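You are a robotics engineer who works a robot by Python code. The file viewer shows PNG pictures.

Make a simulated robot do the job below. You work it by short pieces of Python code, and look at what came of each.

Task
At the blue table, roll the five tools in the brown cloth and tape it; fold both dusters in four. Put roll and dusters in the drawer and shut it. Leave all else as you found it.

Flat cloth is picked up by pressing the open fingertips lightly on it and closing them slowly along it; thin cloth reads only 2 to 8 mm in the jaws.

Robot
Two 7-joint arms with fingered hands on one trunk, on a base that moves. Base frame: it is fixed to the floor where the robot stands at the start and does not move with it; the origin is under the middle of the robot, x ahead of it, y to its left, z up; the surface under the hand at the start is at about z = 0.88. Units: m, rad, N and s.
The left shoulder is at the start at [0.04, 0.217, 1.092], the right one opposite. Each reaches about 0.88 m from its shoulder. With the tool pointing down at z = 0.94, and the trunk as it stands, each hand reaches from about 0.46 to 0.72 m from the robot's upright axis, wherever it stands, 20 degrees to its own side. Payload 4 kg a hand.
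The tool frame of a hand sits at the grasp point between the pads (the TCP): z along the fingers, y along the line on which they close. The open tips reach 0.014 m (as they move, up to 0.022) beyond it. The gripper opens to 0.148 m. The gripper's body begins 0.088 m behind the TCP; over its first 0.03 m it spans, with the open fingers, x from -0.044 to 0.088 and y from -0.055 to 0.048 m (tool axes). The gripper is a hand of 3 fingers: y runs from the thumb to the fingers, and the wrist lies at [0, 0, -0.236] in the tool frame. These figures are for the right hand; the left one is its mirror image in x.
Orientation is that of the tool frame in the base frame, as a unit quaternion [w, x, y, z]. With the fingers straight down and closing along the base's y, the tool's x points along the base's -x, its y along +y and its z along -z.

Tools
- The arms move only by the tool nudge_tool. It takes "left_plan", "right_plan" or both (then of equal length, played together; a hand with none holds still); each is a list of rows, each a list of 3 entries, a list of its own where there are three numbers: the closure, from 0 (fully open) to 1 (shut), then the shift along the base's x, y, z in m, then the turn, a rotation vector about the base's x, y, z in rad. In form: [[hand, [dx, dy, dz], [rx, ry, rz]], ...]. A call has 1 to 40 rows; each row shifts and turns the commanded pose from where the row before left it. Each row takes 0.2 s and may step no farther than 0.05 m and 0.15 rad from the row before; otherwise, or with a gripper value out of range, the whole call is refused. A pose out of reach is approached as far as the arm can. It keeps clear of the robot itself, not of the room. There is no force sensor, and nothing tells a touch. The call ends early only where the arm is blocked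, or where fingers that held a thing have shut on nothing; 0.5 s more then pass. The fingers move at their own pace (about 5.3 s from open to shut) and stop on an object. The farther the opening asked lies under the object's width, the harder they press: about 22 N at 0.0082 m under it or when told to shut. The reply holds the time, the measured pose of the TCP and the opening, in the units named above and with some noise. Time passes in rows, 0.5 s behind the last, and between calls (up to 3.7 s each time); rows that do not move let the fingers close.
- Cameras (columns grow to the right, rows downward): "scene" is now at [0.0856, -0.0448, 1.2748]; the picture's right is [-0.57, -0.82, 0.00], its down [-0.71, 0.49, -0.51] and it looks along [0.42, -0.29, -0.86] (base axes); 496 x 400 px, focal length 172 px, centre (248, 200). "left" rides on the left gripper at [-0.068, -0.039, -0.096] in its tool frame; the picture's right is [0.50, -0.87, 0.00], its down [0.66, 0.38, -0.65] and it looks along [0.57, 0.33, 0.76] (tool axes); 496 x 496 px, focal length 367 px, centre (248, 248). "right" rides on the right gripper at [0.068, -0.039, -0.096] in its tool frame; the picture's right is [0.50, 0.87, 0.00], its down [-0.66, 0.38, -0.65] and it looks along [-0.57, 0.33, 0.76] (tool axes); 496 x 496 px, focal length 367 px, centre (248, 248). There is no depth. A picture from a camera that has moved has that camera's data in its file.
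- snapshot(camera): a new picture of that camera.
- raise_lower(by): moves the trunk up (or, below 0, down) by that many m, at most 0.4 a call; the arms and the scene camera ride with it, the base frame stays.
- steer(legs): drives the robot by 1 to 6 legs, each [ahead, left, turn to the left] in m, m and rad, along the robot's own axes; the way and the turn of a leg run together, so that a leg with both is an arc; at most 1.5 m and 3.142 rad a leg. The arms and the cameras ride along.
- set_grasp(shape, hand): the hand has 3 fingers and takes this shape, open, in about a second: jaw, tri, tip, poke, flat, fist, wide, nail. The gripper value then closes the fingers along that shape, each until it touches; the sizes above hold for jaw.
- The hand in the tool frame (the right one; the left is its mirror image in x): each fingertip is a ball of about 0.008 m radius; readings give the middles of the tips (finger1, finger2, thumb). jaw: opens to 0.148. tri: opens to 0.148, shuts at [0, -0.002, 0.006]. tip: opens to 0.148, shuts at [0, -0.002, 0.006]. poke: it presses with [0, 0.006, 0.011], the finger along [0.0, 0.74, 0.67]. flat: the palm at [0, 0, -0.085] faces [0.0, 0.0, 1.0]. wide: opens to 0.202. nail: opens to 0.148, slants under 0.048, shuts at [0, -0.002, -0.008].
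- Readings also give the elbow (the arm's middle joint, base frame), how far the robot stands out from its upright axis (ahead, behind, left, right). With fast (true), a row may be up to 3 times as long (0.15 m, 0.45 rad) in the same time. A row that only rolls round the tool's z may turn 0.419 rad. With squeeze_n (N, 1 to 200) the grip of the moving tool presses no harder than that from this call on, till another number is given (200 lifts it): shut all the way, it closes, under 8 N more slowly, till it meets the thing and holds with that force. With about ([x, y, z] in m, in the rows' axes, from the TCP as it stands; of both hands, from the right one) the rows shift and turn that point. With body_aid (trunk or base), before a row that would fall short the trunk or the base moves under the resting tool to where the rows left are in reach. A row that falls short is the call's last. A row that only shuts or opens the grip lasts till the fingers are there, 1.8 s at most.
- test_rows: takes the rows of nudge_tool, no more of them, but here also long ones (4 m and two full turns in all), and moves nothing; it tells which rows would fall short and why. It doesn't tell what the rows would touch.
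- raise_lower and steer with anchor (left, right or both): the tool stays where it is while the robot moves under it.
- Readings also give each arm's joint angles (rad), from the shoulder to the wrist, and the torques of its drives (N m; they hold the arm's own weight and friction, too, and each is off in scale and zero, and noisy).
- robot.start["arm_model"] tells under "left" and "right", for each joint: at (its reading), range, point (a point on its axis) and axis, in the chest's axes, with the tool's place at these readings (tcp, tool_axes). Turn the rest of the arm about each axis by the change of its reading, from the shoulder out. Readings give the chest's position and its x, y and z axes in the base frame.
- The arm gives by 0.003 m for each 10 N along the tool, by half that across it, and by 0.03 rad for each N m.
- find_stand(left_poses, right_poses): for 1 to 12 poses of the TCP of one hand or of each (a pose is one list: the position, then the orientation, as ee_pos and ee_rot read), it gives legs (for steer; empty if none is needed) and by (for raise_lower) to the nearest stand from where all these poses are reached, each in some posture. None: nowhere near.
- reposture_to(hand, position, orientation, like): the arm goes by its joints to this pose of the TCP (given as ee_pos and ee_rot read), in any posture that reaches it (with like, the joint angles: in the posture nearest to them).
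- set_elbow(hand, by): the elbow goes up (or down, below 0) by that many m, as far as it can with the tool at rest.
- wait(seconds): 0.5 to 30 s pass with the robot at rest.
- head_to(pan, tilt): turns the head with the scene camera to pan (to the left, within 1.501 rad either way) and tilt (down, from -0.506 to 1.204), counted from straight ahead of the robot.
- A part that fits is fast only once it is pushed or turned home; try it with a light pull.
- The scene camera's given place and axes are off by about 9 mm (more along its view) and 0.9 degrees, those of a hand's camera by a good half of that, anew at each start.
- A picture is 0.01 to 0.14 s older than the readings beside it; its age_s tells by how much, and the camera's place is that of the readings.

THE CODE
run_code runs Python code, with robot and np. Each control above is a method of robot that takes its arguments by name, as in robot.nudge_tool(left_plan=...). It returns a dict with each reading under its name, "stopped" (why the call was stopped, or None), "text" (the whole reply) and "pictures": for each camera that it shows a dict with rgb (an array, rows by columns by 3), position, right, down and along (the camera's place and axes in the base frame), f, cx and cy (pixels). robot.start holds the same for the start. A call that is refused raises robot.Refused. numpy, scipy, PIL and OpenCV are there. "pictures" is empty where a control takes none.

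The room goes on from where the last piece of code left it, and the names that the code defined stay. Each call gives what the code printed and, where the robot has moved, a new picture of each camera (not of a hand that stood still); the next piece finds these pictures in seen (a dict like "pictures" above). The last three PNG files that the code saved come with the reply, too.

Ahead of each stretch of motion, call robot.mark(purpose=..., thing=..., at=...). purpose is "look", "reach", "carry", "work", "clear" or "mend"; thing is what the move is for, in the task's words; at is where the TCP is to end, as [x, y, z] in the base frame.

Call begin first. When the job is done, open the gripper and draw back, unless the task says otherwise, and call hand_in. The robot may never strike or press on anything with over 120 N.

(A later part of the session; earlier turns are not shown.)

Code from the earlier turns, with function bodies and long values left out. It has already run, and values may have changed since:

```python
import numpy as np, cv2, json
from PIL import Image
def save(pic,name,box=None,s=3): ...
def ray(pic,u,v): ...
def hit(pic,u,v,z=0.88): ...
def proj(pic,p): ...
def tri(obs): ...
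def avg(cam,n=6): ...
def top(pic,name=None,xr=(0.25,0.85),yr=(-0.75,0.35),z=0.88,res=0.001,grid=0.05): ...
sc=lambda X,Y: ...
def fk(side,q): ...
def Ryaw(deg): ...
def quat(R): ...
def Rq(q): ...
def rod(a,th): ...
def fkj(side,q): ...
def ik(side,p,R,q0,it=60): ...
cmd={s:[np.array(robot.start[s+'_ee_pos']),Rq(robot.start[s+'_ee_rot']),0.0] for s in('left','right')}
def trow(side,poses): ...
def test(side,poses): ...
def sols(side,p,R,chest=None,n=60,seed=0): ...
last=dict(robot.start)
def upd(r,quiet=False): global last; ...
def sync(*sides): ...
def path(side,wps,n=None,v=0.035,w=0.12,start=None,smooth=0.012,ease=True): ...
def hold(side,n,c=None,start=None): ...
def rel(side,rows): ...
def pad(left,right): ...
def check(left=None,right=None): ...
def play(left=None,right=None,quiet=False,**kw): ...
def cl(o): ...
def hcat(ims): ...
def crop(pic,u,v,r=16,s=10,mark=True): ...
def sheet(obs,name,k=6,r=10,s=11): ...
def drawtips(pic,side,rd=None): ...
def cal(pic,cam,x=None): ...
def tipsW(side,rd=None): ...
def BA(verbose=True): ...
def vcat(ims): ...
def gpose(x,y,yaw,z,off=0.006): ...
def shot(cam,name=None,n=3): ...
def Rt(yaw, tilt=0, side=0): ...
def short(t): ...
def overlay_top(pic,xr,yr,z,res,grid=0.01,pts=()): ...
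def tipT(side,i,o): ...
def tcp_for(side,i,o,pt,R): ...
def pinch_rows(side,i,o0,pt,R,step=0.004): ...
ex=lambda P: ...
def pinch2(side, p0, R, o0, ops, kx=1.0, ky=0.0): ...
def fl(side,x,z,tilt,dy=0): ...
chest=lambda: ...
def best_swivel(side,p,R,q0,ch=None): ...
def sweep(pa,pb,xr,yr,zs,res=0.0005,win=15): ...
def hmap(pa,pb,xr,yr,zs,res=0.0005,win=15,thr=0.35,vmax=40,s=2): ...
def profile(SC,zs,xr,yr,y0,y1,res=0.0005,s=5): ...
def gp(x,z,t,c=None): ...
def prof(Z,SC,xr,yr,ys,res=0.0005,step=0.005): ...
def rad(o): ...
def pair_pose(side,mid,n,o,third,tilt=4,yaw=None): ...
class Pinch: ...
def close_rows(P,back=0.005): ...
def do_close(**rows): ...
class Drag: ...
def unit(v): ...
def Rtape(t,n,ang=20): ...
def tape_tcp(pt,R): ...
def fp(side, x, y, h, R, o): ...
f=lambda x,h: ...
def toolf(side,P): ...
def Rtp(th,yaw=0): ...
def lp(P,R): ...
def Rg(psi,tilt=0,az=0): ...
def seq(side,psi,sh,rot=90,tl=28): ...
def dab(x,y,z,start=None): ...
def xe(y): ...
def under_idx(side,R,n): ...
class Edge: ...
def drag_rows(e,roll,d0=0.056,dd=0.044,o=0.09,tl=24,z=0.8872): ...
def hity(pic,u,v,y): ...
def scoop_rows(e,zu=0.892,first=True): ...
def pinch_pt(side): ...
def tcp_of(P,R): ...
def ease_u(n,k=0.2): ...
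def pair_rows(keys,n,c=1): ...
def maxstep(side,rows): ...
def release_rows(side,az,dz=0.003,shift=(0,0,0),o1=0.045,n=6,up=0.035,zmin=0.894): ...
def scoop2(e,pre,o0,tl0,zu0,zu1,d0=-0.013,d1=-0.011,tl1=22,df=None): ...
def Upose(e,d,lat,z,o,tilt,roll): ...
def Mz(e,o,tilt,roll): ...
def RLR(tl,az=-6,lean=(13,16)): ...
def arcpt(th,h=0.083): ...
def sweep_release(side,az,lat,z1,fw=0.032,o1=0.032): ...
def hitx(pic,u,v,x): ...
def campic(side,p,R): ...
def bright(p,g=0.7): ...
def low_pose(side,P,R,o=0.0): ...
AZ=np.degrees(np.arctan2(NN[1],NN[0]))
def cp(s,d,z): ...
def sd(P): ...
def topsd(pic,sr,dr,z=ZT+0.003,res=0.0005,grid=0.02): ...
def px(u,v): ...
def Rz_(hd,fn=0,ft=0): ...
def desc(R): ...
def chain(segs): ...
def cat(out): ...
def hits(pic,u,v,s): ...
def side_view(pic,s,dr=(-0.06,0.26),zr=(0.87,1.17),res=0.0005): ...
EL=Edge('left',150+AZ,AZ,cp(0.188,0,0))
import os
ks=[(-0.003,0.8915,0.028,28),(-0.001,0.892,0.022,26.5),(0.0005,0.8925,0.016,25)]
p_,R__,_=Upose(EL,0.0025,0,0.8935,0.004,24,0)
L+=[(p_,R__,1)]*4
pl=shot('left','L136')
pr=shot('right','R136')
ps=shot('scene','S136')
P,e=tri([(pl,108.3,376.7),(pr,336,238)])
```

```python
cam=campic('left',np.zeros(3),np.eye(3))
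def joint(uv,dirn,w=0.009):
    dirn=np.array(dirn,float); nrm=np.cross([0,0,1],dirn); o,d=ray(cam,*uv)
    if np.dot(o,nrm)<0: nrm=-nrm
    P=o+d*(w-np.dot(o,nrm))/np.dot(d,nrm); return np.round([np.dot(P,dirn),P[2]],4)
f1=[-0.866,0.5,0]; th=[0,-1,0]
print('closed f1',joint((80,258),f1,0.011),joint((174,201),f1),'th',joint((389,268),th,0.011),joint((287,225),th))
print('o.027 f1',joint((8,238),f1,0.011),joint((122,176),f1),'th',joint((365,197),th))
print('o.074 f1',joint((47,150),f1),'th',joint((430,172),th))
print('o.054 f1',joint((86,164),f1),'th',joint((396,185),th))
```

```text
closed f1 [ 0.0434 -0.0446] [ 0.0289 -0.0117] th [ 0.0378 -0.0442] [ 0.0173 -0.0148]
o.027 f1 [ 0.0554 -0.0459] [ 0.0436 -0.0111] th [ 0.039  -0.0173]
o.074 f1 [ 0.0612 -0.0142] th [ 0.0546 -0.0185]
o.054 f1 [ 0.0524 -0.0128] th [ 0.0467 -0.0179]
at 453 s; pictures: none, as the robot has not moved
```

```python
def skel(side,row,o=None):
    p,R,c=row; o=0.148*(1-c) if o is None else o; s=1 if side=='right' else -1
    rk=np.interp(o,[0,0.027,0.054,0.074,0.148],[0.041,0.052,0.062,0.068,0.085]); rj=np.interp(o,[0,0.027,0.054,0.074,0.148],[0.023,0.040,0.05,0.058,0.09])
    pts=[];rs=[]
    for dn in ([s*0.866,0.5,0],[-s*0.866,0.5,0],[0,-1,0]):
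        dn=np.array(dn); K=[dn*0.035+[0,0,-0.095],dn*rk+[0,0,-0.045],dn*rj+[0,0,-0.015],dn*rad(o)+[0,0,0.006]]; RR=[0.013,0.012,0.0095,0.008]
        for j in range(3):
            for t in np.linspace(0,1,6): pts.append(K[j]*(1-t)+K[j+1]*t); rs.append(RR[j]*(1-t)+RR[j+1]*t)
    for z_,r_ in ((-0.125,0.05),(-0.16,0.04),(-0.2,0.04),(-0.236,0.06)): pts.append(np.array([0,0,z_])); rs.append(r_)
    pts.append(np.array([s*0.078,-0.045,-0.108])); rs.append(0.022)
    return np.array(pts)@R.T+p,np.array(rs)
def gap(l,r):
    a,ra=skel('left',l); b,rb=skel('right',r)
    return (np.linalg.norm(a[:,None]-b[None],axis=2)-ra[:,None]-rb[None]).min().round(4)
RLp=EL.R(22,-17); lp_=(tcp_of(cp(0.189,-0.006,0.899),RLp),RLp,1)
ER=Edge('right',30+AZ,AZ,cp(0.117,0,0))
for roll in (14,18,22):
  out=[]
  for d_,z_,o_,t_ in [(-0.048,0.90,0.07,24),(-0.044,0.868,0.07,30),(-0.0135,0.868,0.07,30),(-0.0135,0.88,0.055,30),(-0.012,0.887,0.035,28),(-0.01,0.893,0.004,24)]:
    r_=Upose(ER,d_,0,z_,o_,t_,roll); out.append(gap(lp_,r_))
    if roll==18: print([sd(r_[0]+r_[1]@tipT('right',i,o_)).round(3).tolist() for i in range(3)])
  print(roll,out)
print(check([lp_],None))
```

```text
14 [np.float64(0.0006), np.float64(-0.0055), np.float64(0.0122), np.float64(0.0091), np.float64(0.0067), np.float64(0.0094)]
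[[0.117, -0.048, 0.9], [0.144, 0.011, 0.936], [0.074, 0.011, 0.913]]
[[0.117, -0.044, 0.868], [0.142, 0.012, 0.91], [0.072, 0.012, 0.887]]
[[0.117, -0.014, 0.868], [0.142, 0.042, 0.91], [0.072, 0.042, 0.887]]
[[0.117, -0.014, 0.88], [0.138, 0.033, 0.915], [0.08, 0.033, 0.896]]
[[0.117, -0.012, 0.887], [0.132, 0.022, 0.911], [0.09, 0.022, 0.897]]
[[0.117, -0.01, 0.893], [0.123, 0.004, 0.902], [0.107, 0.004, 0.896]]
18 [np.float64(0.0049), np.float64(0.0011), np.float64(0.0176), np.float64(0.0137), np.float64(0.0117), np.float64(0.0139)]
22 [np.float64(0.0094), np.float64(0.0079), np.float64(0.0223), np.float64(0.0188), np.float64(0.0169), np.float64(0.0186)]
every row is in reach
left fingertips at the last pose, as now bent (base frame): [[0.394, 0.167, 0.895], [0.405, 0.159, 0.901], [0.408, 0.168, 0.898]]
at 453 s; pictures: scene
```

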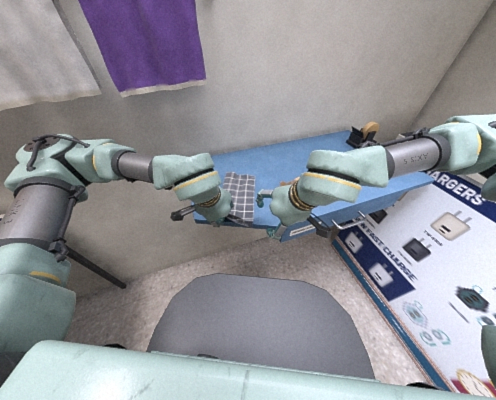

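```python
RLp=EL.R(24,-17); lp_=(tcp_of(cp(0.190,-0.003,0.8985),RLp),RLp,1)
L=path('left',[lp_],n=12)
c1=Upose(ER,-0.020,-0.068,0.885,0.075,29,15); c2=Upose(ER,-0.0145,-0.052,0.8635,0.075,33,14)
R_=path('right',[c1,c2],n=12,smooth=0.006); R_=[(a,b,cl(0.075)) for a,b,c in R_]
for r_ in R_[::2]+[R_[-1]]: print([sd(r_[0]+r_[1]@tipT('right',i,0.075)).round(3).tolist() for i in range(3)])
print([gap(a,b) for a,b in zip(L,R_)][::3],maxstep('left',L),maxstep('right',R_),check(L,R_))
robot.mark(purpose='reach',thing='grey duster',at=R_[-1][0].tolist())
play(L,R_)
pl=shot('left','L137'); pr=shot('right','R137'); ps=shot('scene','S137')
save(hcat([bright(pl),bright(pr)]),'b.png',s=2)
save(bright(ps),'a.png',box=(190,160,290,250),s=10)
print([sd(t) for t in tipsW('right')])
```

```text
[[0.042, -0.046, 0.913], [0.071, 0.017, 0.95], [-0.004, 0.017, 0.926]]
[[0.044, -0.039, 0.905], [0.073, 0.023, 0.943], [-0.002, 0.023, 0.92]]
[[0.046, -0.03, 0.895], [0.076, 0.031, 0.935], [0.0, 0.032, 0.914]]
[[0.05, -0.021, 0.885], [0.079, 0.038, 0.927], [0.003, 0.038, 0.907]]
[[0.057, -0.017, 0.874], [0.087, 0.041, 0.918], [0.01, 0.041, 0.898]]
[[0.064, -0.015, 0.865], [0.093, 0.043, 0.91], [0.017, 0.043, 0.891]]
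[[0.065, -0.014, 0.864], [0.094, 0.043, 0.909], [0.018, 0.043, 0.89]]
[np.float64(0.0588), np.float64(0.06), np.float64(0.0608), np.float64(0.0544)] (np.float64(0.002), np.float64(0.031)) (np.float64(0.007), np.float64(0.023)) every row is in reach
left fingertips at the last pose, as now bent (base frame): [[0.396, 0.166, 0.894], [0.408, 0.158, 0.901], [0.411, 0.167, 0.898]]
right fingertips at the last pose, as now bent (base frame): [[0.339, 0.059, 0.866], [0.399, 0.06, 0.909], [0.366, -0.005, 0.891]]
t=456.9 stopped: None | base [-0.0226, 0.2424, -0.468] chest [-0.0166, 0.2402, 1.0996]
  left [0.4049 0.1673 0.9048] err mm [ 0.  -0.3  0.2] rot [-0.1  0.1  0.2] open 0.0 q [ 1.42  0.82 -1.32  2.49 -2.53  1.78  2.18]
     tips [[0.3966, 0.1663, 0.894], [0.408, 0.1573, 0.9007], [0.4107, 0.1666, 0.898]] tau [16.24, 0.66, 3.52, -1.43, -0.46, -0.32, -0.05]
  right [0.3642 0.0393 0.8936] err mm [-1.8  2.7  1.2] rot [ 0.1 -0.1 -0. ] open 0.0742 q [ 1.79  0.32 -1.86  2.37 -2.71  1.66  2.81]
     tips [[0.3372, 0.0607, 0.8641], [0.4004, 0.0615, 0.9103], [0.366, -0.0061, 0.8915]] tau [16.04, 0.54, 6.65, -0.36, -0.57, -0.04, 0.0]
[array([ 0.0657, -0.0163,  0.8641]), array([0.0958, 0.0394, 0.9103]), array([0.0199, 0.0402, 0.8915])]
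at 457 s; pictures: scene, right, left, b.png, a.png
```

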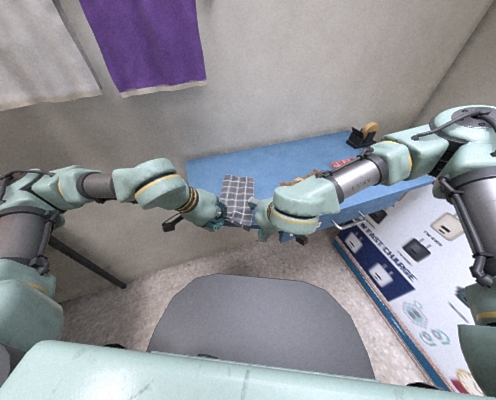

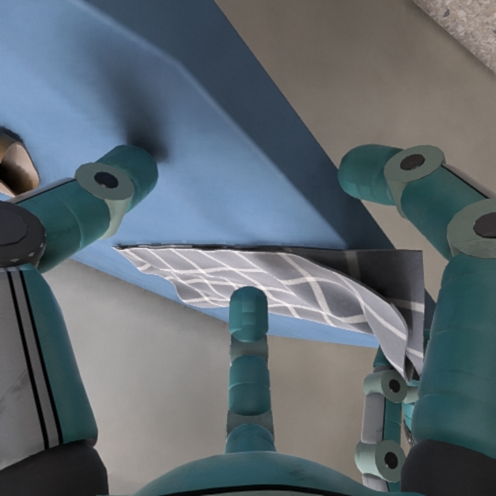

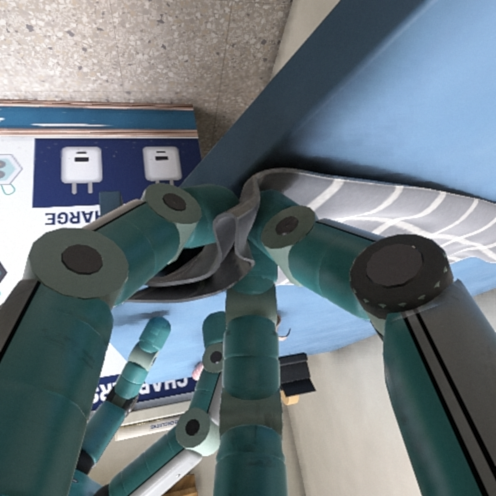

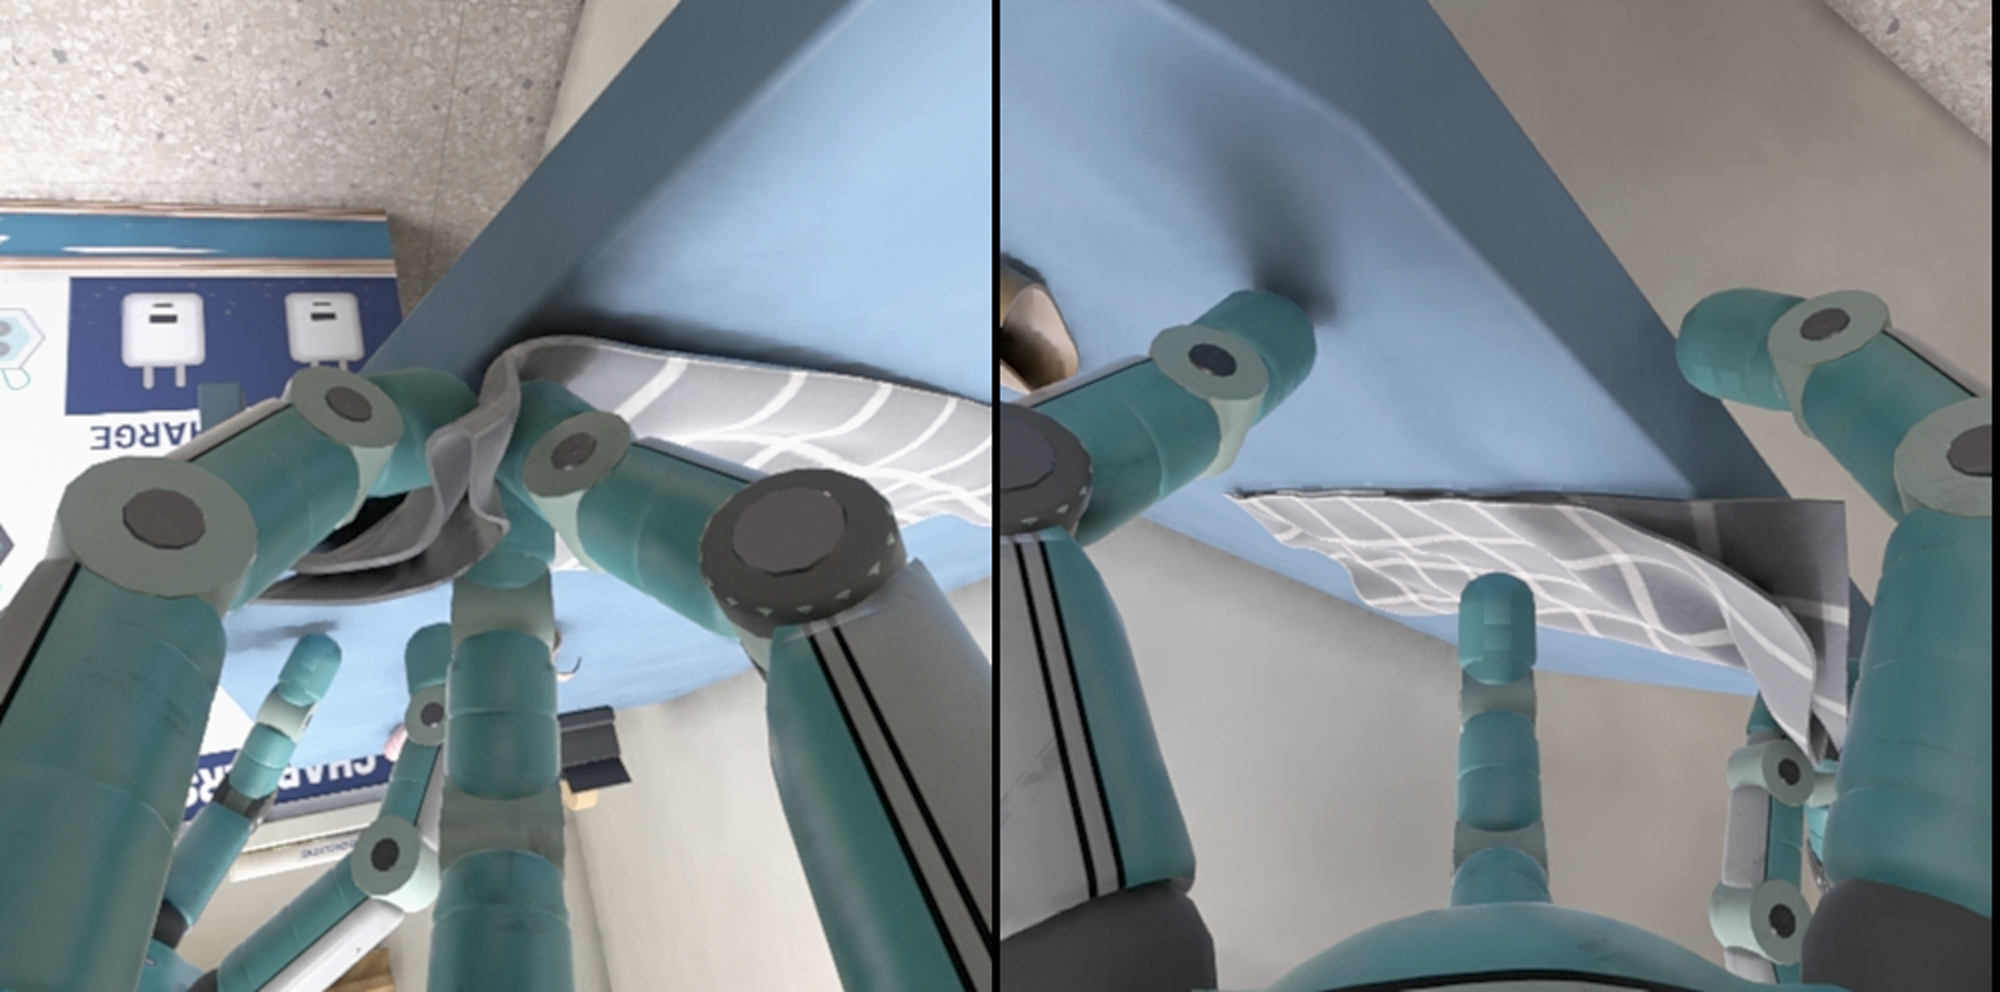

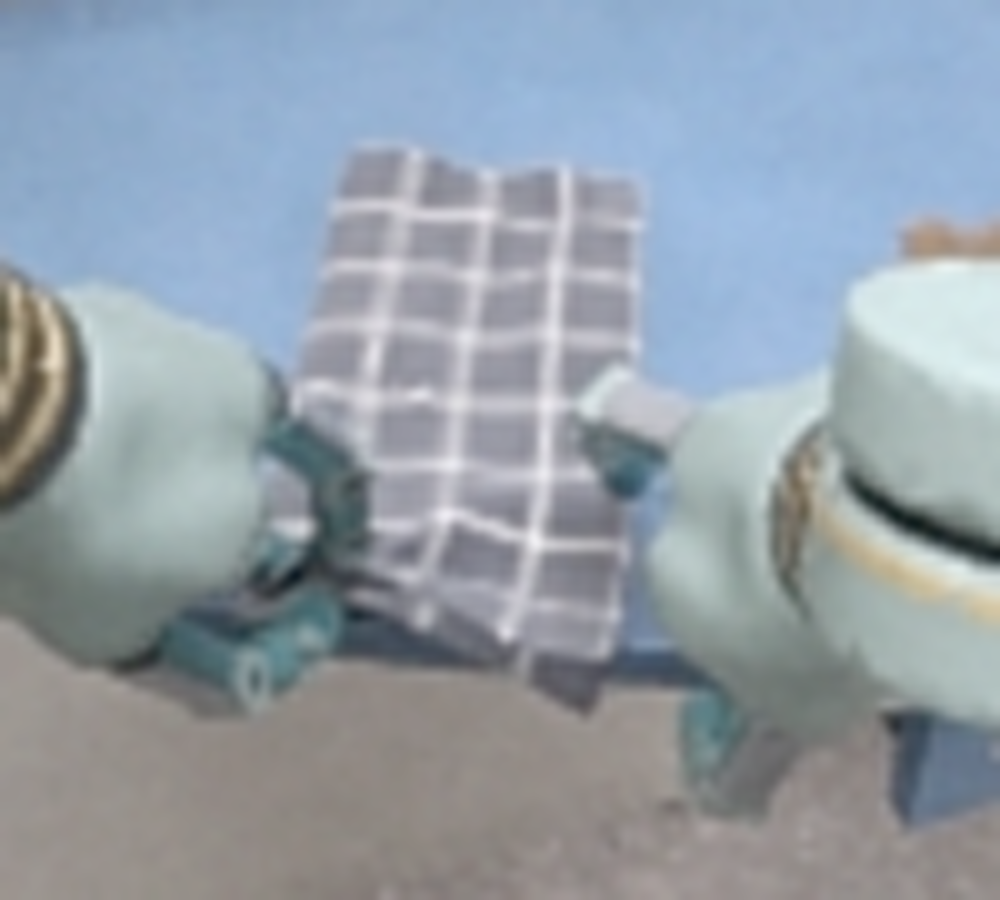

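```python
P,e=tri([(pr,422.5,251),(ps,248.8,231.4)]); print('bottom',sd(P),e)
for uv in ((405,327),(400,315),(390,303)):
    P,e=tri([(pr,*uv),(ps,251,225.6)]); print('top',sd(P),e)
P,e=tri([(pr,422,306),(ps,242,227.5)]); print('bottom l1',sd(P),e)
P,e=tri([(pr,409,331),(ps,240.7,223.8)]); print('top l1',sd(P),e)
print(sd(hit(pr,350,250,0.881)),sd(hit(pr,300,249,0.881)),sd(pr['position']))
save(bright(pr),'a.png',box=(260,220,460,400),s=5)
```

```text
bottom [ 0.0999 -0.0274  0.878 ] [[-2.0, 0.9], [-0.0, 0.3]]
top [ 0.0938 -0.0286  0.9087] [[-4.0, 1.4], [-0.1, 0.5]]
top [ 0.094  -0.0261  0.905 ] [[-4.2, 1.5], [-0.1, 0.5]]
top [ 0.0942 -0.0225  0.901 ] [[-2.2, 0.8], [-0.1, 0.3]]
bottom l1 [ 0.1199 -0.0248  0.8919] [[-0.6, 0.2], [-0.0, 0.1]]
top l1 [ 0.1242 -0.02    0.9018] [[-2.0, 0.7], [-0.1, 0.3]]
[ 0.0946 -0.0029  0.881 ] [0.0958 0.0217 0.881 ] [-0.0258 -0.0722  0.9389]
at 457 s; pictures: a.png
```

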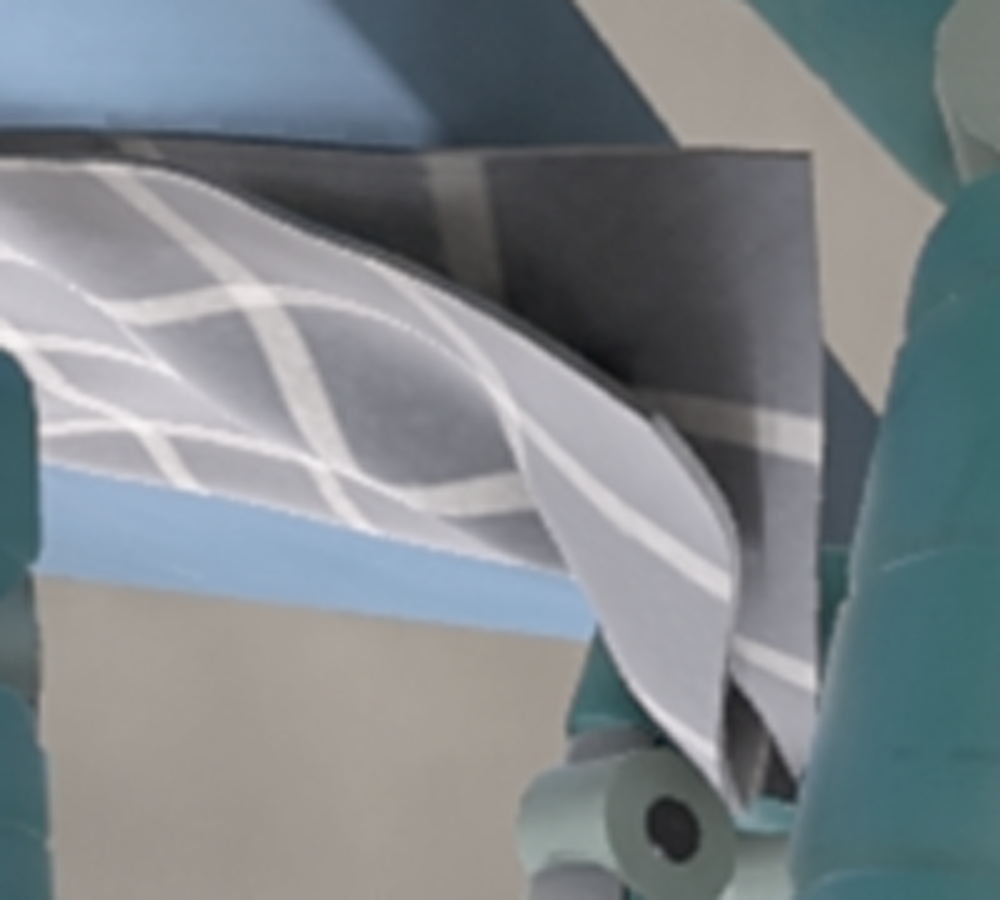

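```python
ER=Edge('right',30+AZ,AZ,cp(0.1175,0,0))
R_=path('right',[Upose(ER,-0.0125,0,0.8645,0.075,33,15)],n=6)
ks=[(-0.012,0.869,0.069,32,16),(-0.012,0.874,0.063,31.5,17),(-0.012,0.879,0.056,31,17),(-0.0115,0.8835,0.049,30.5,17),(-0.0105,0.888,0.042,30,17),(-0.0095,0.891,0.036,29,17),(-0.0085,0.893,0.030,28,17)]
R_+=[Upose(ER,d_,0,z_,o_,t_,r_) for d_,z_,o_,t_,r_ in ks]
for r_ in R_[5:]: print([sd(r_[0]+r_[1]@tipT('right',i,0.148*(1-r_[2]))).round(3).tolist() for i in range(3)],gap(cmd['left'],r_))
txt=check(None,R_); print(txt)
if txt.startswith('every'):
    robot.mark(purpose='reach',thing='grey duster',at=R_[-1][0].tolist())
    play(None,R_)
    pl=shot('left','L138'); pr=shot('right','R138'); ps=shot('scene','S138')
    save(bright(pr),'b.png',box=(100,100,440,400),s=3)
    save(bright(ps),'a.png',box=(190,160,290,250),s=10)
    print([sd(t) for t in tipsW('right')])
```

```text
[[0.118, -0.012, 0.864], [0.146, 0.045, 0.911], [0.07, 0.045, 0.89]] 0.0124
[[0.118, -0.012, 0.869], [0.144, 0.042, 0.912], [0.073, 0.042, 0.891]] 0.0139
[[0.118, -0.012, 0.874], [0.141, 0.038, 0.914], [0.076, 0.038, 0.894]] 0.014
[[0.118, -0.012, 0.879], [0.139, 0.034, 0.915], [0.08, 0.034, 0.896]] 0.0127
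[[0.118, -0.012, 0.884], [0.137, 0.03, 0.915], [0.083, 0.03, 0.899]] 0.012
[[0.118, -0.01, 0.888], [0.135, 0.027, 0.916], [0.087, 0.027, 0.902]] 0.012
[[0.118, -0.01, 0.891], [0.134, 0.025, 0.916], [0.09, 0.025, 0.902]] 0.0123
[[0.118, -0.008, 0.893], [0.132, 0.022, 0.914], [0.094, 0.022, 0.903]] 0.0124
every row is in reach
right fingertips at the last pose, as now bent (base frame): [[0.351, 0.116, 0.884], [0.417, 0.114, 0.926], [0.382, 0.048, 0.903]]
t=460.8 stopped: None | base [-0.0226, 0.2424, -0.468] chest [-0.0165, 0.2405, 1.0974]
  left [0.405  0.1674 0.9048] err mm [ 0.1 -0.2  0.2] rot [-0.1  0.1  0.2] open 0.0 q [ 1.42  0.82 -1.32  2.49 -2.52  1.79  2.18]
     tips [[0.3967, 0.1664, 0.894], [0.4081, 0.1574, 0.9007], [0.4108, 0.1667, 0.898]] tau [16.65, 0.81, 4.29, -1.19, -0.32, -0.26, -0.08]
  right [0.3802 0.0926 0.9097] err mm [-1.2  1.9  1.3] rot [0.2 0.1 0.1] open 0.0295 q [ 1.78  0.23 -1.73  2.26 -2.55  1.62  2.78]
     tips [[0.3671, 0.1048, 0.8944], [0.4, 0.1028, 0.9159], [0.3827, 0.0695, 0.9042]] tau [15.82, 1.23, 7.04, -1.3, -0.46, -0.19, -0.03]
[array([ 0.1187, -0.0102,  0.8944]), array([0.1322, 0.0199, 0.9159]), array([0.0947, 0.02  , 0.9042])]
at 461 s; pictures: scene, right, b.png, a.png
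```

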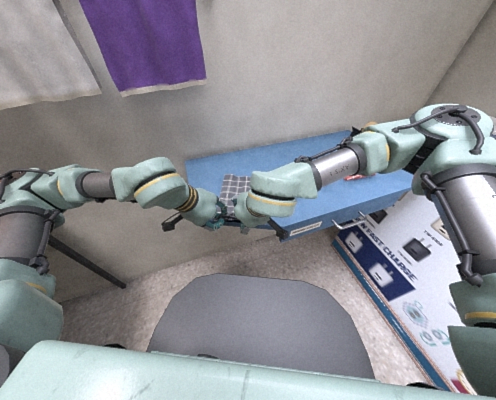

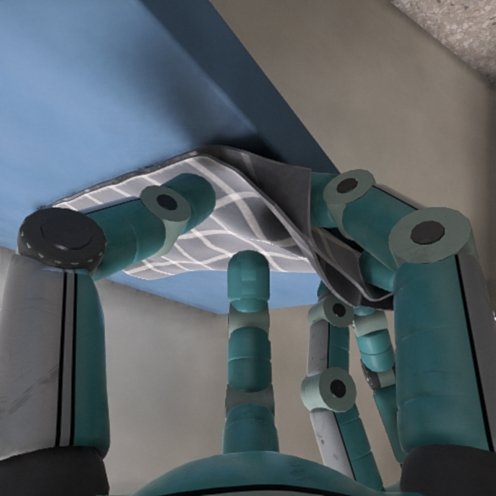

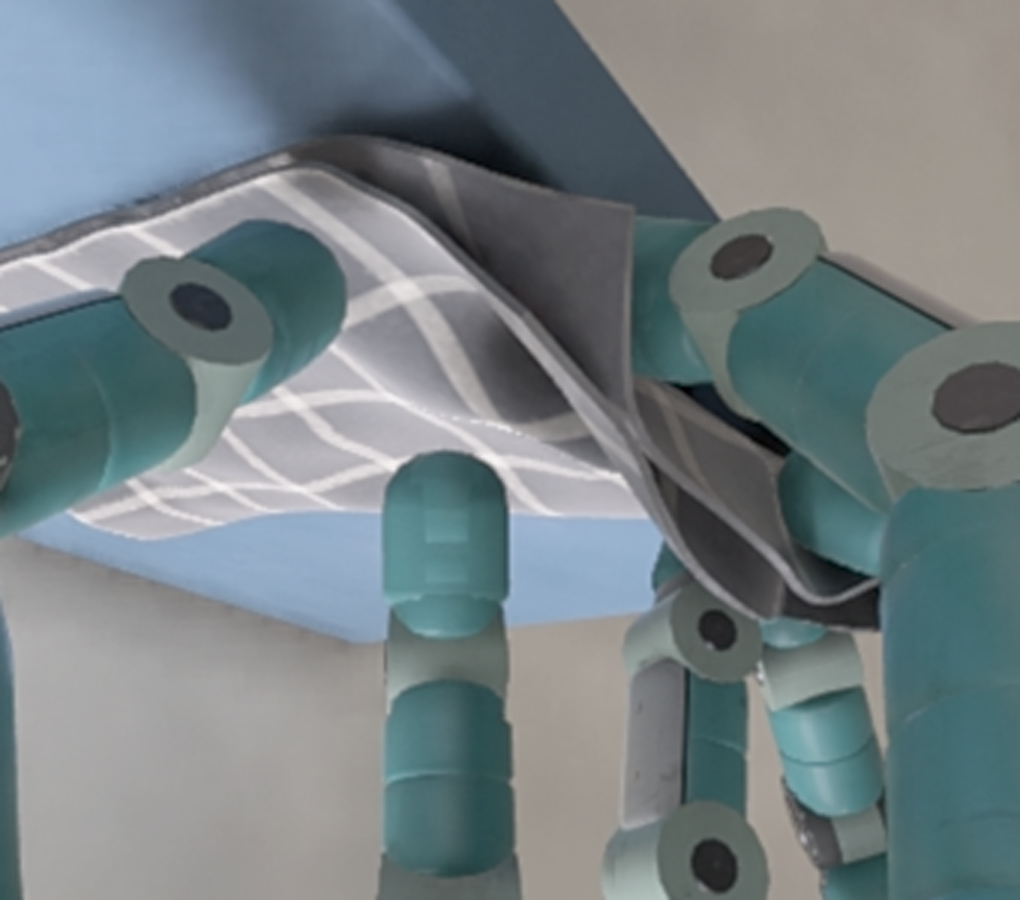

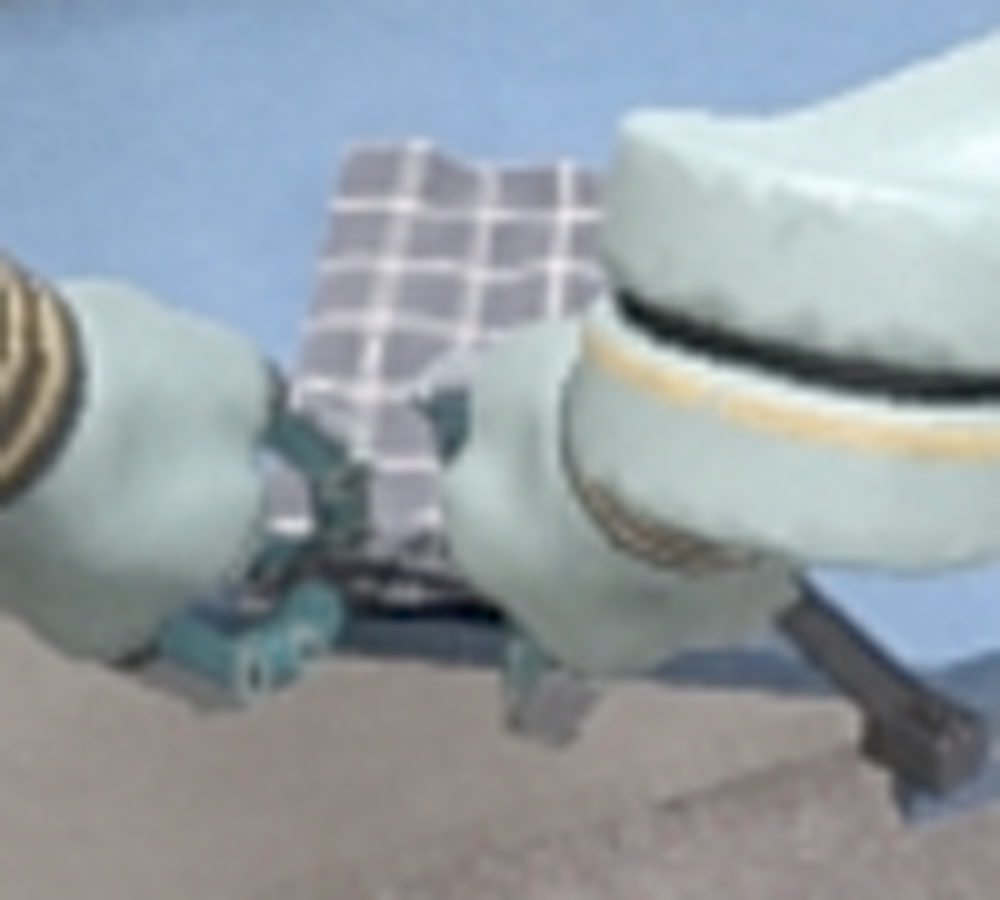

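```python
ks=[(-0.008,0.893,0.024,27,17),(-0.0075,0.893,0.017,26,17)]
R_=[Upose(ER,d_,0,z_,o_,t_,r_) for d_,z_,o_,t_,r_ in ks]
p_,R__,_=Upose(ER,-0.006,0,0.8935,0.004,25,17)
R_+=[(p_,R__,1)]*4
txt=check(None,R_); print(txt)
robot.mark(purpose='reach',thing='grey duster',at=R_[-1][0].tolist())
play(None,R_,squeeze_n=15)
pl=shot('left','L139'); pr=shot('right','R139'); ps=shot('scene','S139')
save(bright(pr),'b.png',box=(100,100,440,400),s=3)
Image.fromarray(hcat([topsd(q,(0.03,0.29),(-0.05,0.27)) for q in (ps,pl,pr)])).save('c.png')
print([sd(t) for t in tipsW('right')])
```

```text
every row is in reach
right fingertips at the last pose, as now bent (base frame): [[0.359, 0.111, 0.89], [0.394, 0.109, 0.909], [0.376, 0.075, 0.898]]
t=462.5 stopped: None | base [-0.0226, 0.2424, -0.468] chest [-0.0165, 0.2405, 1.0974]
  left [0.405  0.1674 0.9048] err mm [ 0.1 -0.2  0.2] rot [-0.1  0.1  0.2] open 0.0 q [ 1.42  0.82 -1.32  2.49 -2.52  1.79  2.18]
     tips [[0.3967, 0.1664, 0.894], [0.4081, 0.1574, 0.9007], [0.4108, 0.1667, 0.898]] tau [16.1, 0.33, 4.45, -0.63, -0.38, -0.27, -0.1]
  right [0.3732 0.0983 0.9036] err mm [-1.6  2.   0.9] rot [0.1 0.  0. ] open 0.0 q [ 1.76  0.24 -1.72  2.25 -2.51  1.6   2.76]
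     tips [[0.3706, 0.1051, 0.8933], [0.3846, 0.1028, 0.9004], [0.3778, 0.0903, 0.8968]] tau [16.42, 0.86, 7.13, -0.65, -0.47, -0.12, 0.0]
[array([ 0.1206, -0.0072,  0.8933]), array([0.125 , 0.0062, 0.9004]), array([0.1108, 0.006 , 0.8968])]
at 463 s; pictures: scene, right, b.png, c.png
```

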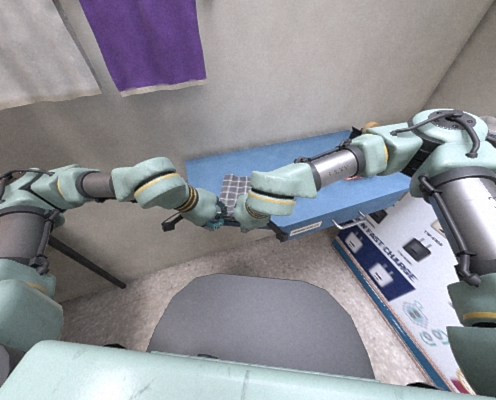

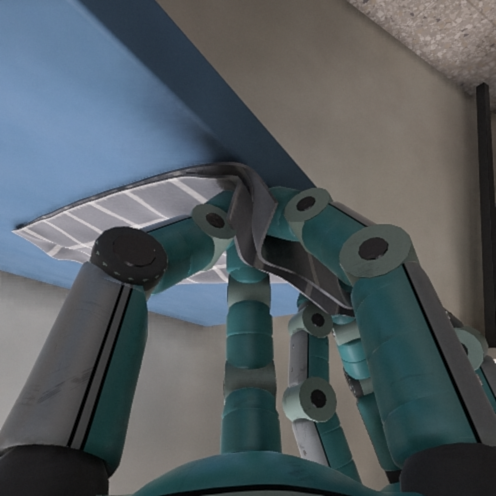

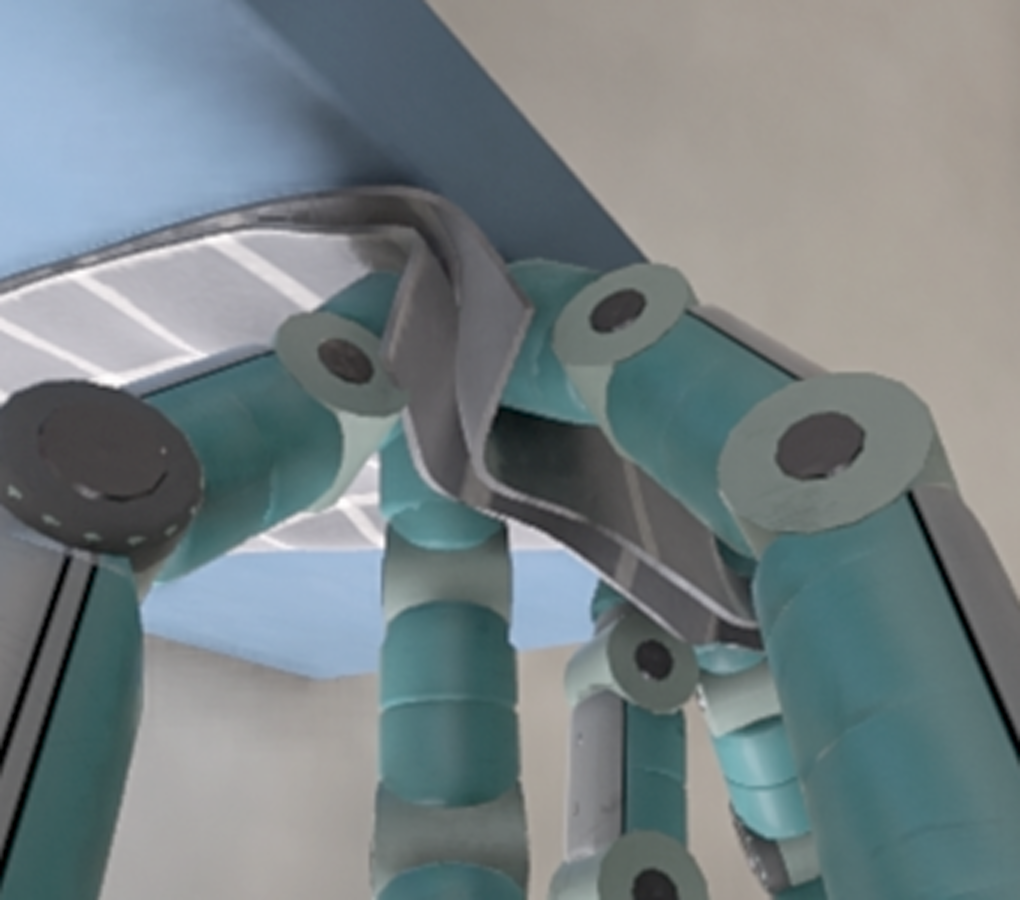

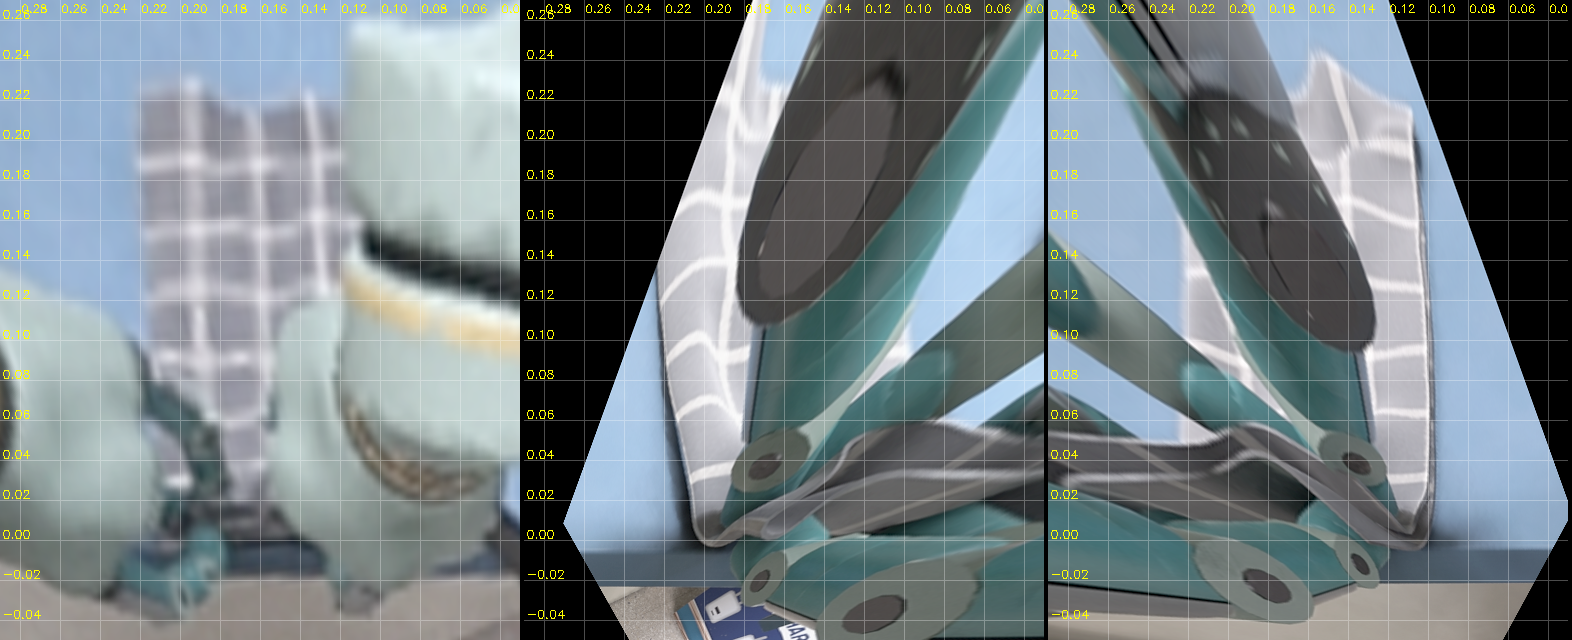

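```python
print(sd(pinch_pt('left')),sd(pinch_pt('right')))
def K_(u,s_,d_,z_,tl,ph=0): return (u,cp(s_,d_,z_),AZ+ph,0.0735,EL.R(tl,-15),ER.R(tl,16))
L,R_=pair_rows([K_(0.25,0.155,0.03,0.945,17),K_(0.55,0.159,0.11,0.972,7),K_(0.8,0.162,0.162,0.952,0),K_(1,0.164,0.181,0.910,-3,2)],24)
print(min(gap(a,b) for a,b in zip(L,R_)),maxstep('left',L))
txt=check(L,R_); print(txt)
if txt.startswith('every'):
    robot.mark(purpose='work',thing='grey duster',at=R_[-1][0].tolist())
    play(L,R_)
    pl=shot('left','L140'); pr=shot('right','R140'); ps=shot('scene','S140')
    save(hcat([bright(pl),bright(pr)]),'b.png',s=2)
    Image.fromarray(hcat([topsd(q,(0.05,0.28),(0.03,0.27)) for q in (ps,pl,pr)])).save('c.png')
```

```text
[ 0.19   -0.003   0.8985] [0.1165 0.0035 0.8967]
0.0083 (np.float64(0.017), np.float64(0.03))
every row is in reach
left fingertips at the last pose, as now bent (base frame): [[0.563, 0.093, 0.91], [0.574, 0.083, 0.911], [0.577, 0.092, 0.908]]
right fingertips at the last pose, as now bent (base frame): [[0.532, 0.031, 0.911], [0.547, 0.029, 0.912], [0.54, 0.019, 0.91]]
t=468.8 stopped: None | base [-0.0226, 0.2424, -0.468] chest [-0.0151, 0.2396, 1.0989]
  left [0.5752 0.0902 0.9173] err mm [ 0.6 -0.7  0.5] rot [-0.3 -0.   0.1] open 0.0 q [ 1.6   0.46 -1.44  1.19 -1.99  1.91  1.15]
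     tips [[0.5625, 0.0925, 0.9112], [0.5741, 0.0812, 0.9109], [0.5782, 0.0911, 0.9089]] tau [25.47, 0.59, 3.7, -0.94, 0.18, 0.01, 0.02]
  right [0.5392 0.023  0.9185] err mm [-1.9  1.7  1.8] rot [-0.3 -0.2  0.2] open 0.0 q [ 1.69  0.05 -1.66  0.94 -1.72  1.67  1.41]
     tips [[0.5319, 0.0308, 0.9118], [0.5457, 0.0282, 0.9128], [0.5405, 0.0189, 0.9105]] tau [22.3, 1.34, 6.52, -0.64, 0.25, -0.02, 0.08]
at 469 s; pictures: scene, right, left, b.png, c.png
```

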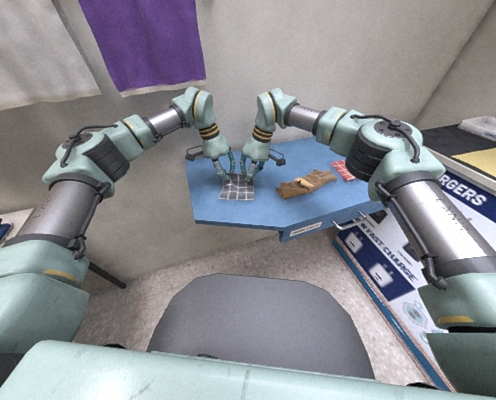

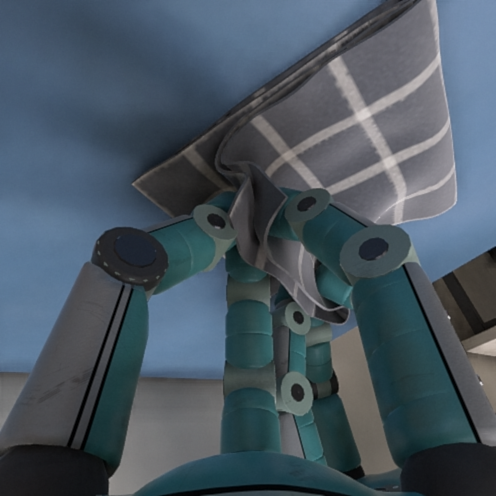

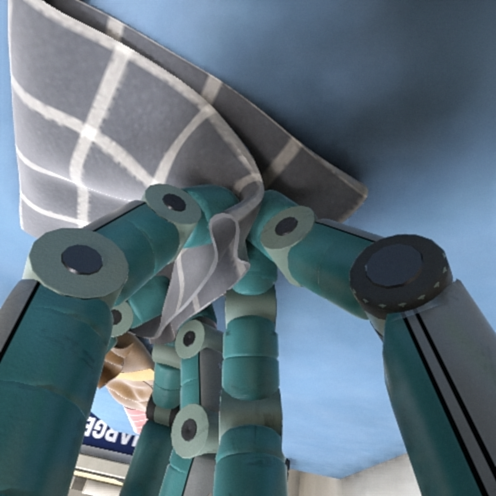

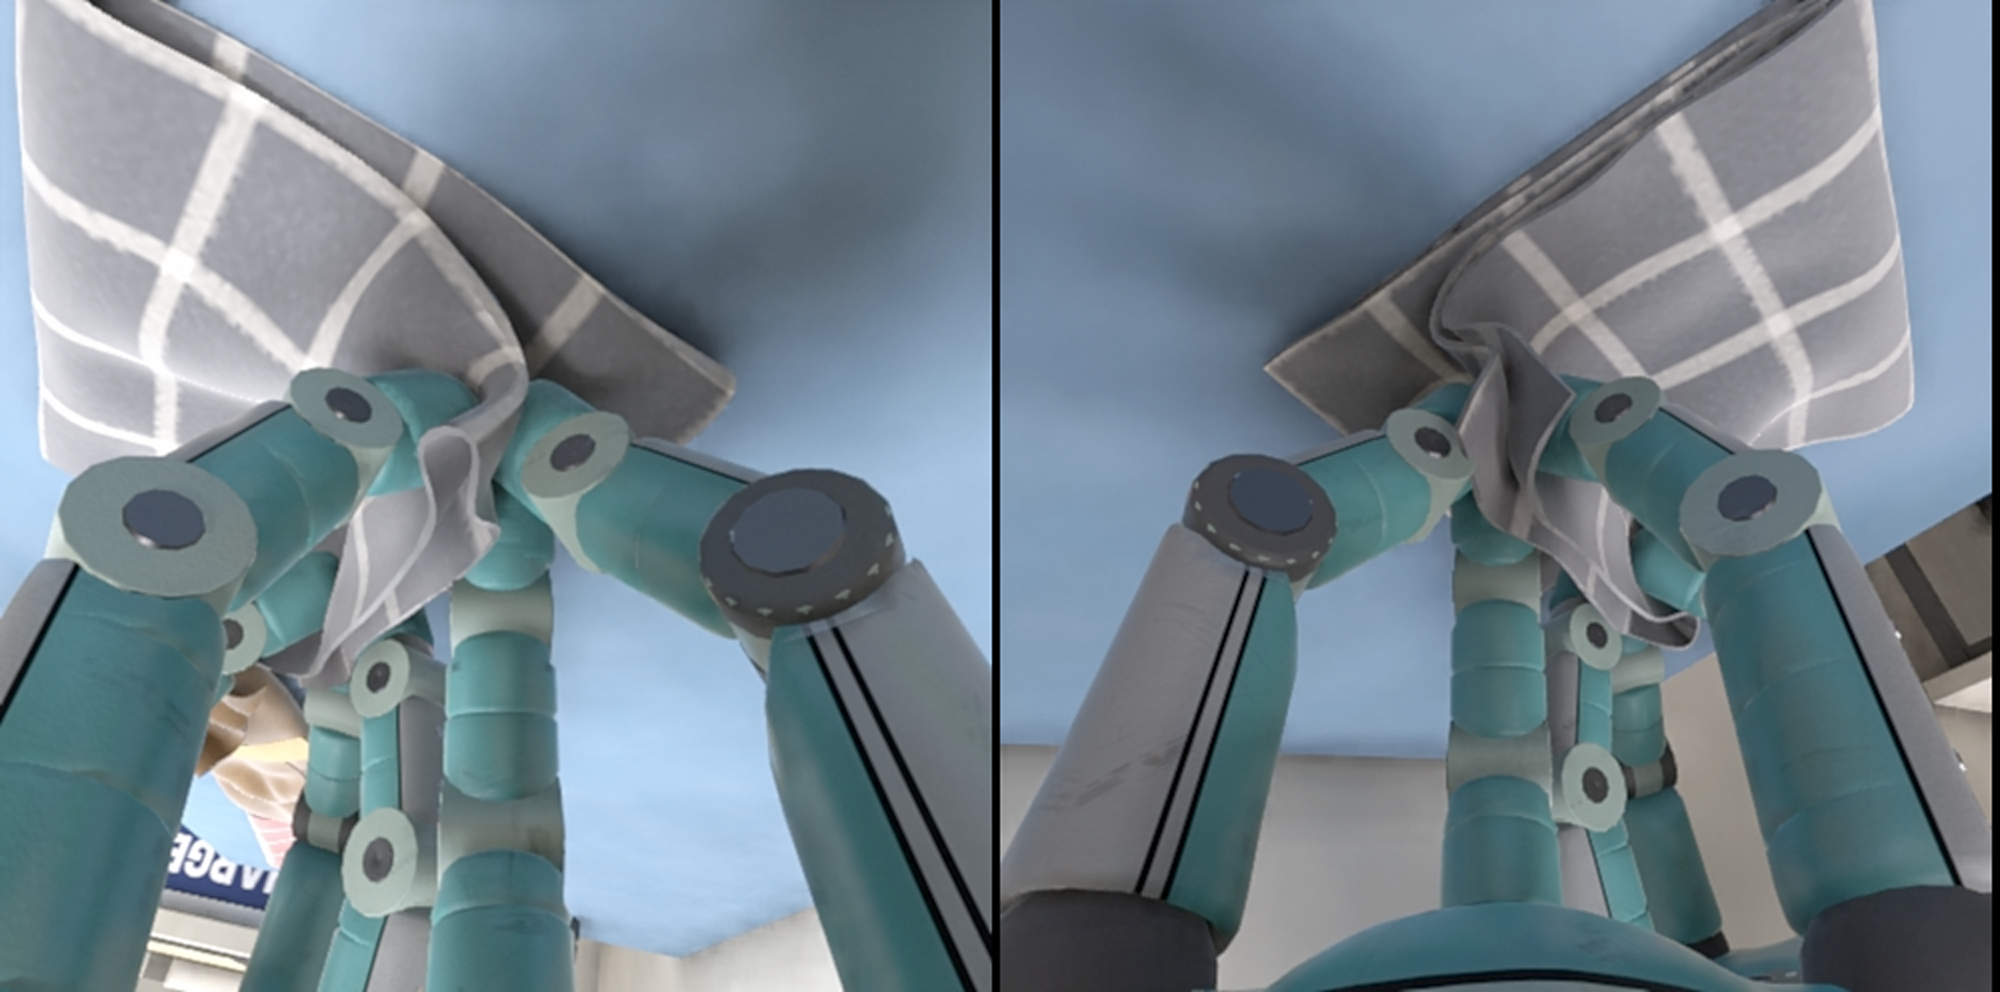

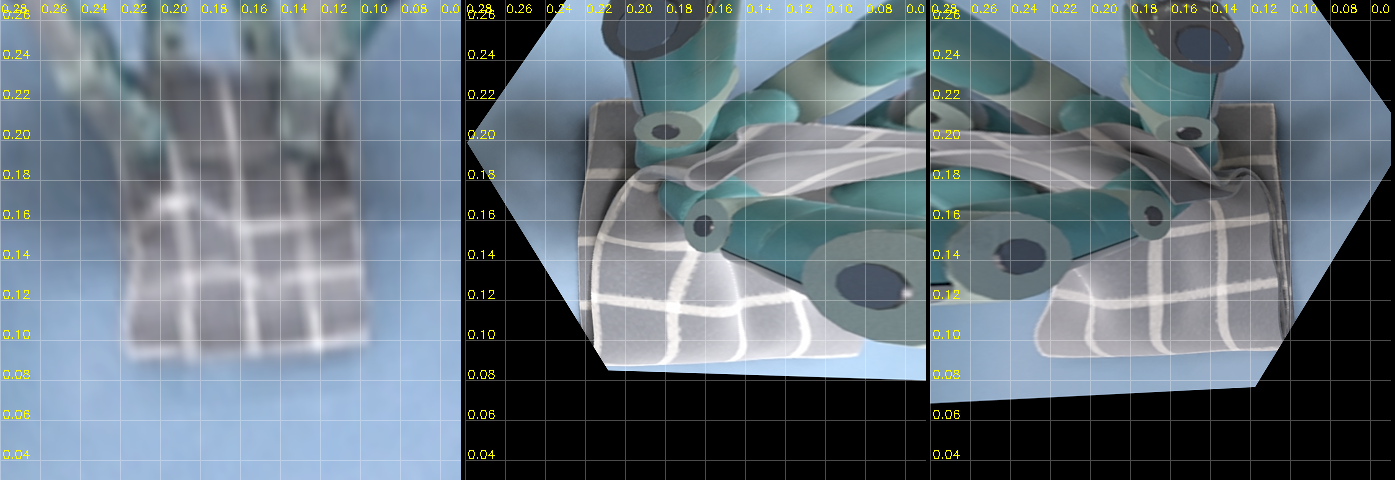

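```python
L=sweep_release('left',AZ,0.006,0.9015); R_=sweep_release('right',AZ,-0.006,0.8975)
for a,b in list(zip(L,R_))[::2]:
    print([sd(a[0]+a[1]@tipT('left',i,0.148*(1-a[2]))).round(3).tolist() for i in range(3)],[sd(b[0]+b[1]@tipT('right',i,0.148*(1-b[2]))).round(3).tolist() for i in range(3)],gap(a,b))
print(check(L,R_))
```

```text
[[0.204, 0.171, 0.908], [0.19, 0.195, 0.911], [0.217, 0.195, 0.904]] [[0.124, 0.173, 0.907], [0.138, 0.197, 0.91], [0.111, 0.197, 0.902]] 0.0032
[[0.207, 0.176, 0.902], [0.186, 0.211, 0.907], [0.227, 0.212, 0.896]] [[0.121, 0.178, 0.898], [0.141, 0.214, 0.903], [0.101, 0.214, 0.892]] -0.0014
[[0.207, 0.193, 0.902], [0.186, 0.228, 0.911], [0.227, 0.23, 0.9]] [[0.121, 0.196, 0.898], [0.141, 0.231, 0.907], [0.101, 0.232, 0.896]] -0.0014
[[0.209, 0.204, 0.91], [0.189, 0.238, 0.92], [0.229, 0.24, 0.91]] [[0.119, 0.206, 0.906], [0.139, 0.241, 0.917], [0.099, 0.243, 0.905]] 0.003
[[0.217, 0.206, 0.938], [0.196, 0.241, 0.948], [0.236, 0.243, 0.938]] [[0.111, 0.209, 0.934], [0.132, 0.243, 0.945], [0.092, 0.245, 0.934]] 0.0179
every row is in reach
left fingertips at the last pose, as now bent (base frame): [[0.615, 0.084, 0.947], [0.626, 0.074, 0.95], [0.631, 0.084, 0.949]]
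right fingertips at the last pose, as now bent (base frame): [[0.569, -0.009, 0.944], [0.582, -0.011, 0.948], [0.577, -0.02, 0.945]]
at 469 s; pictures: scene
```

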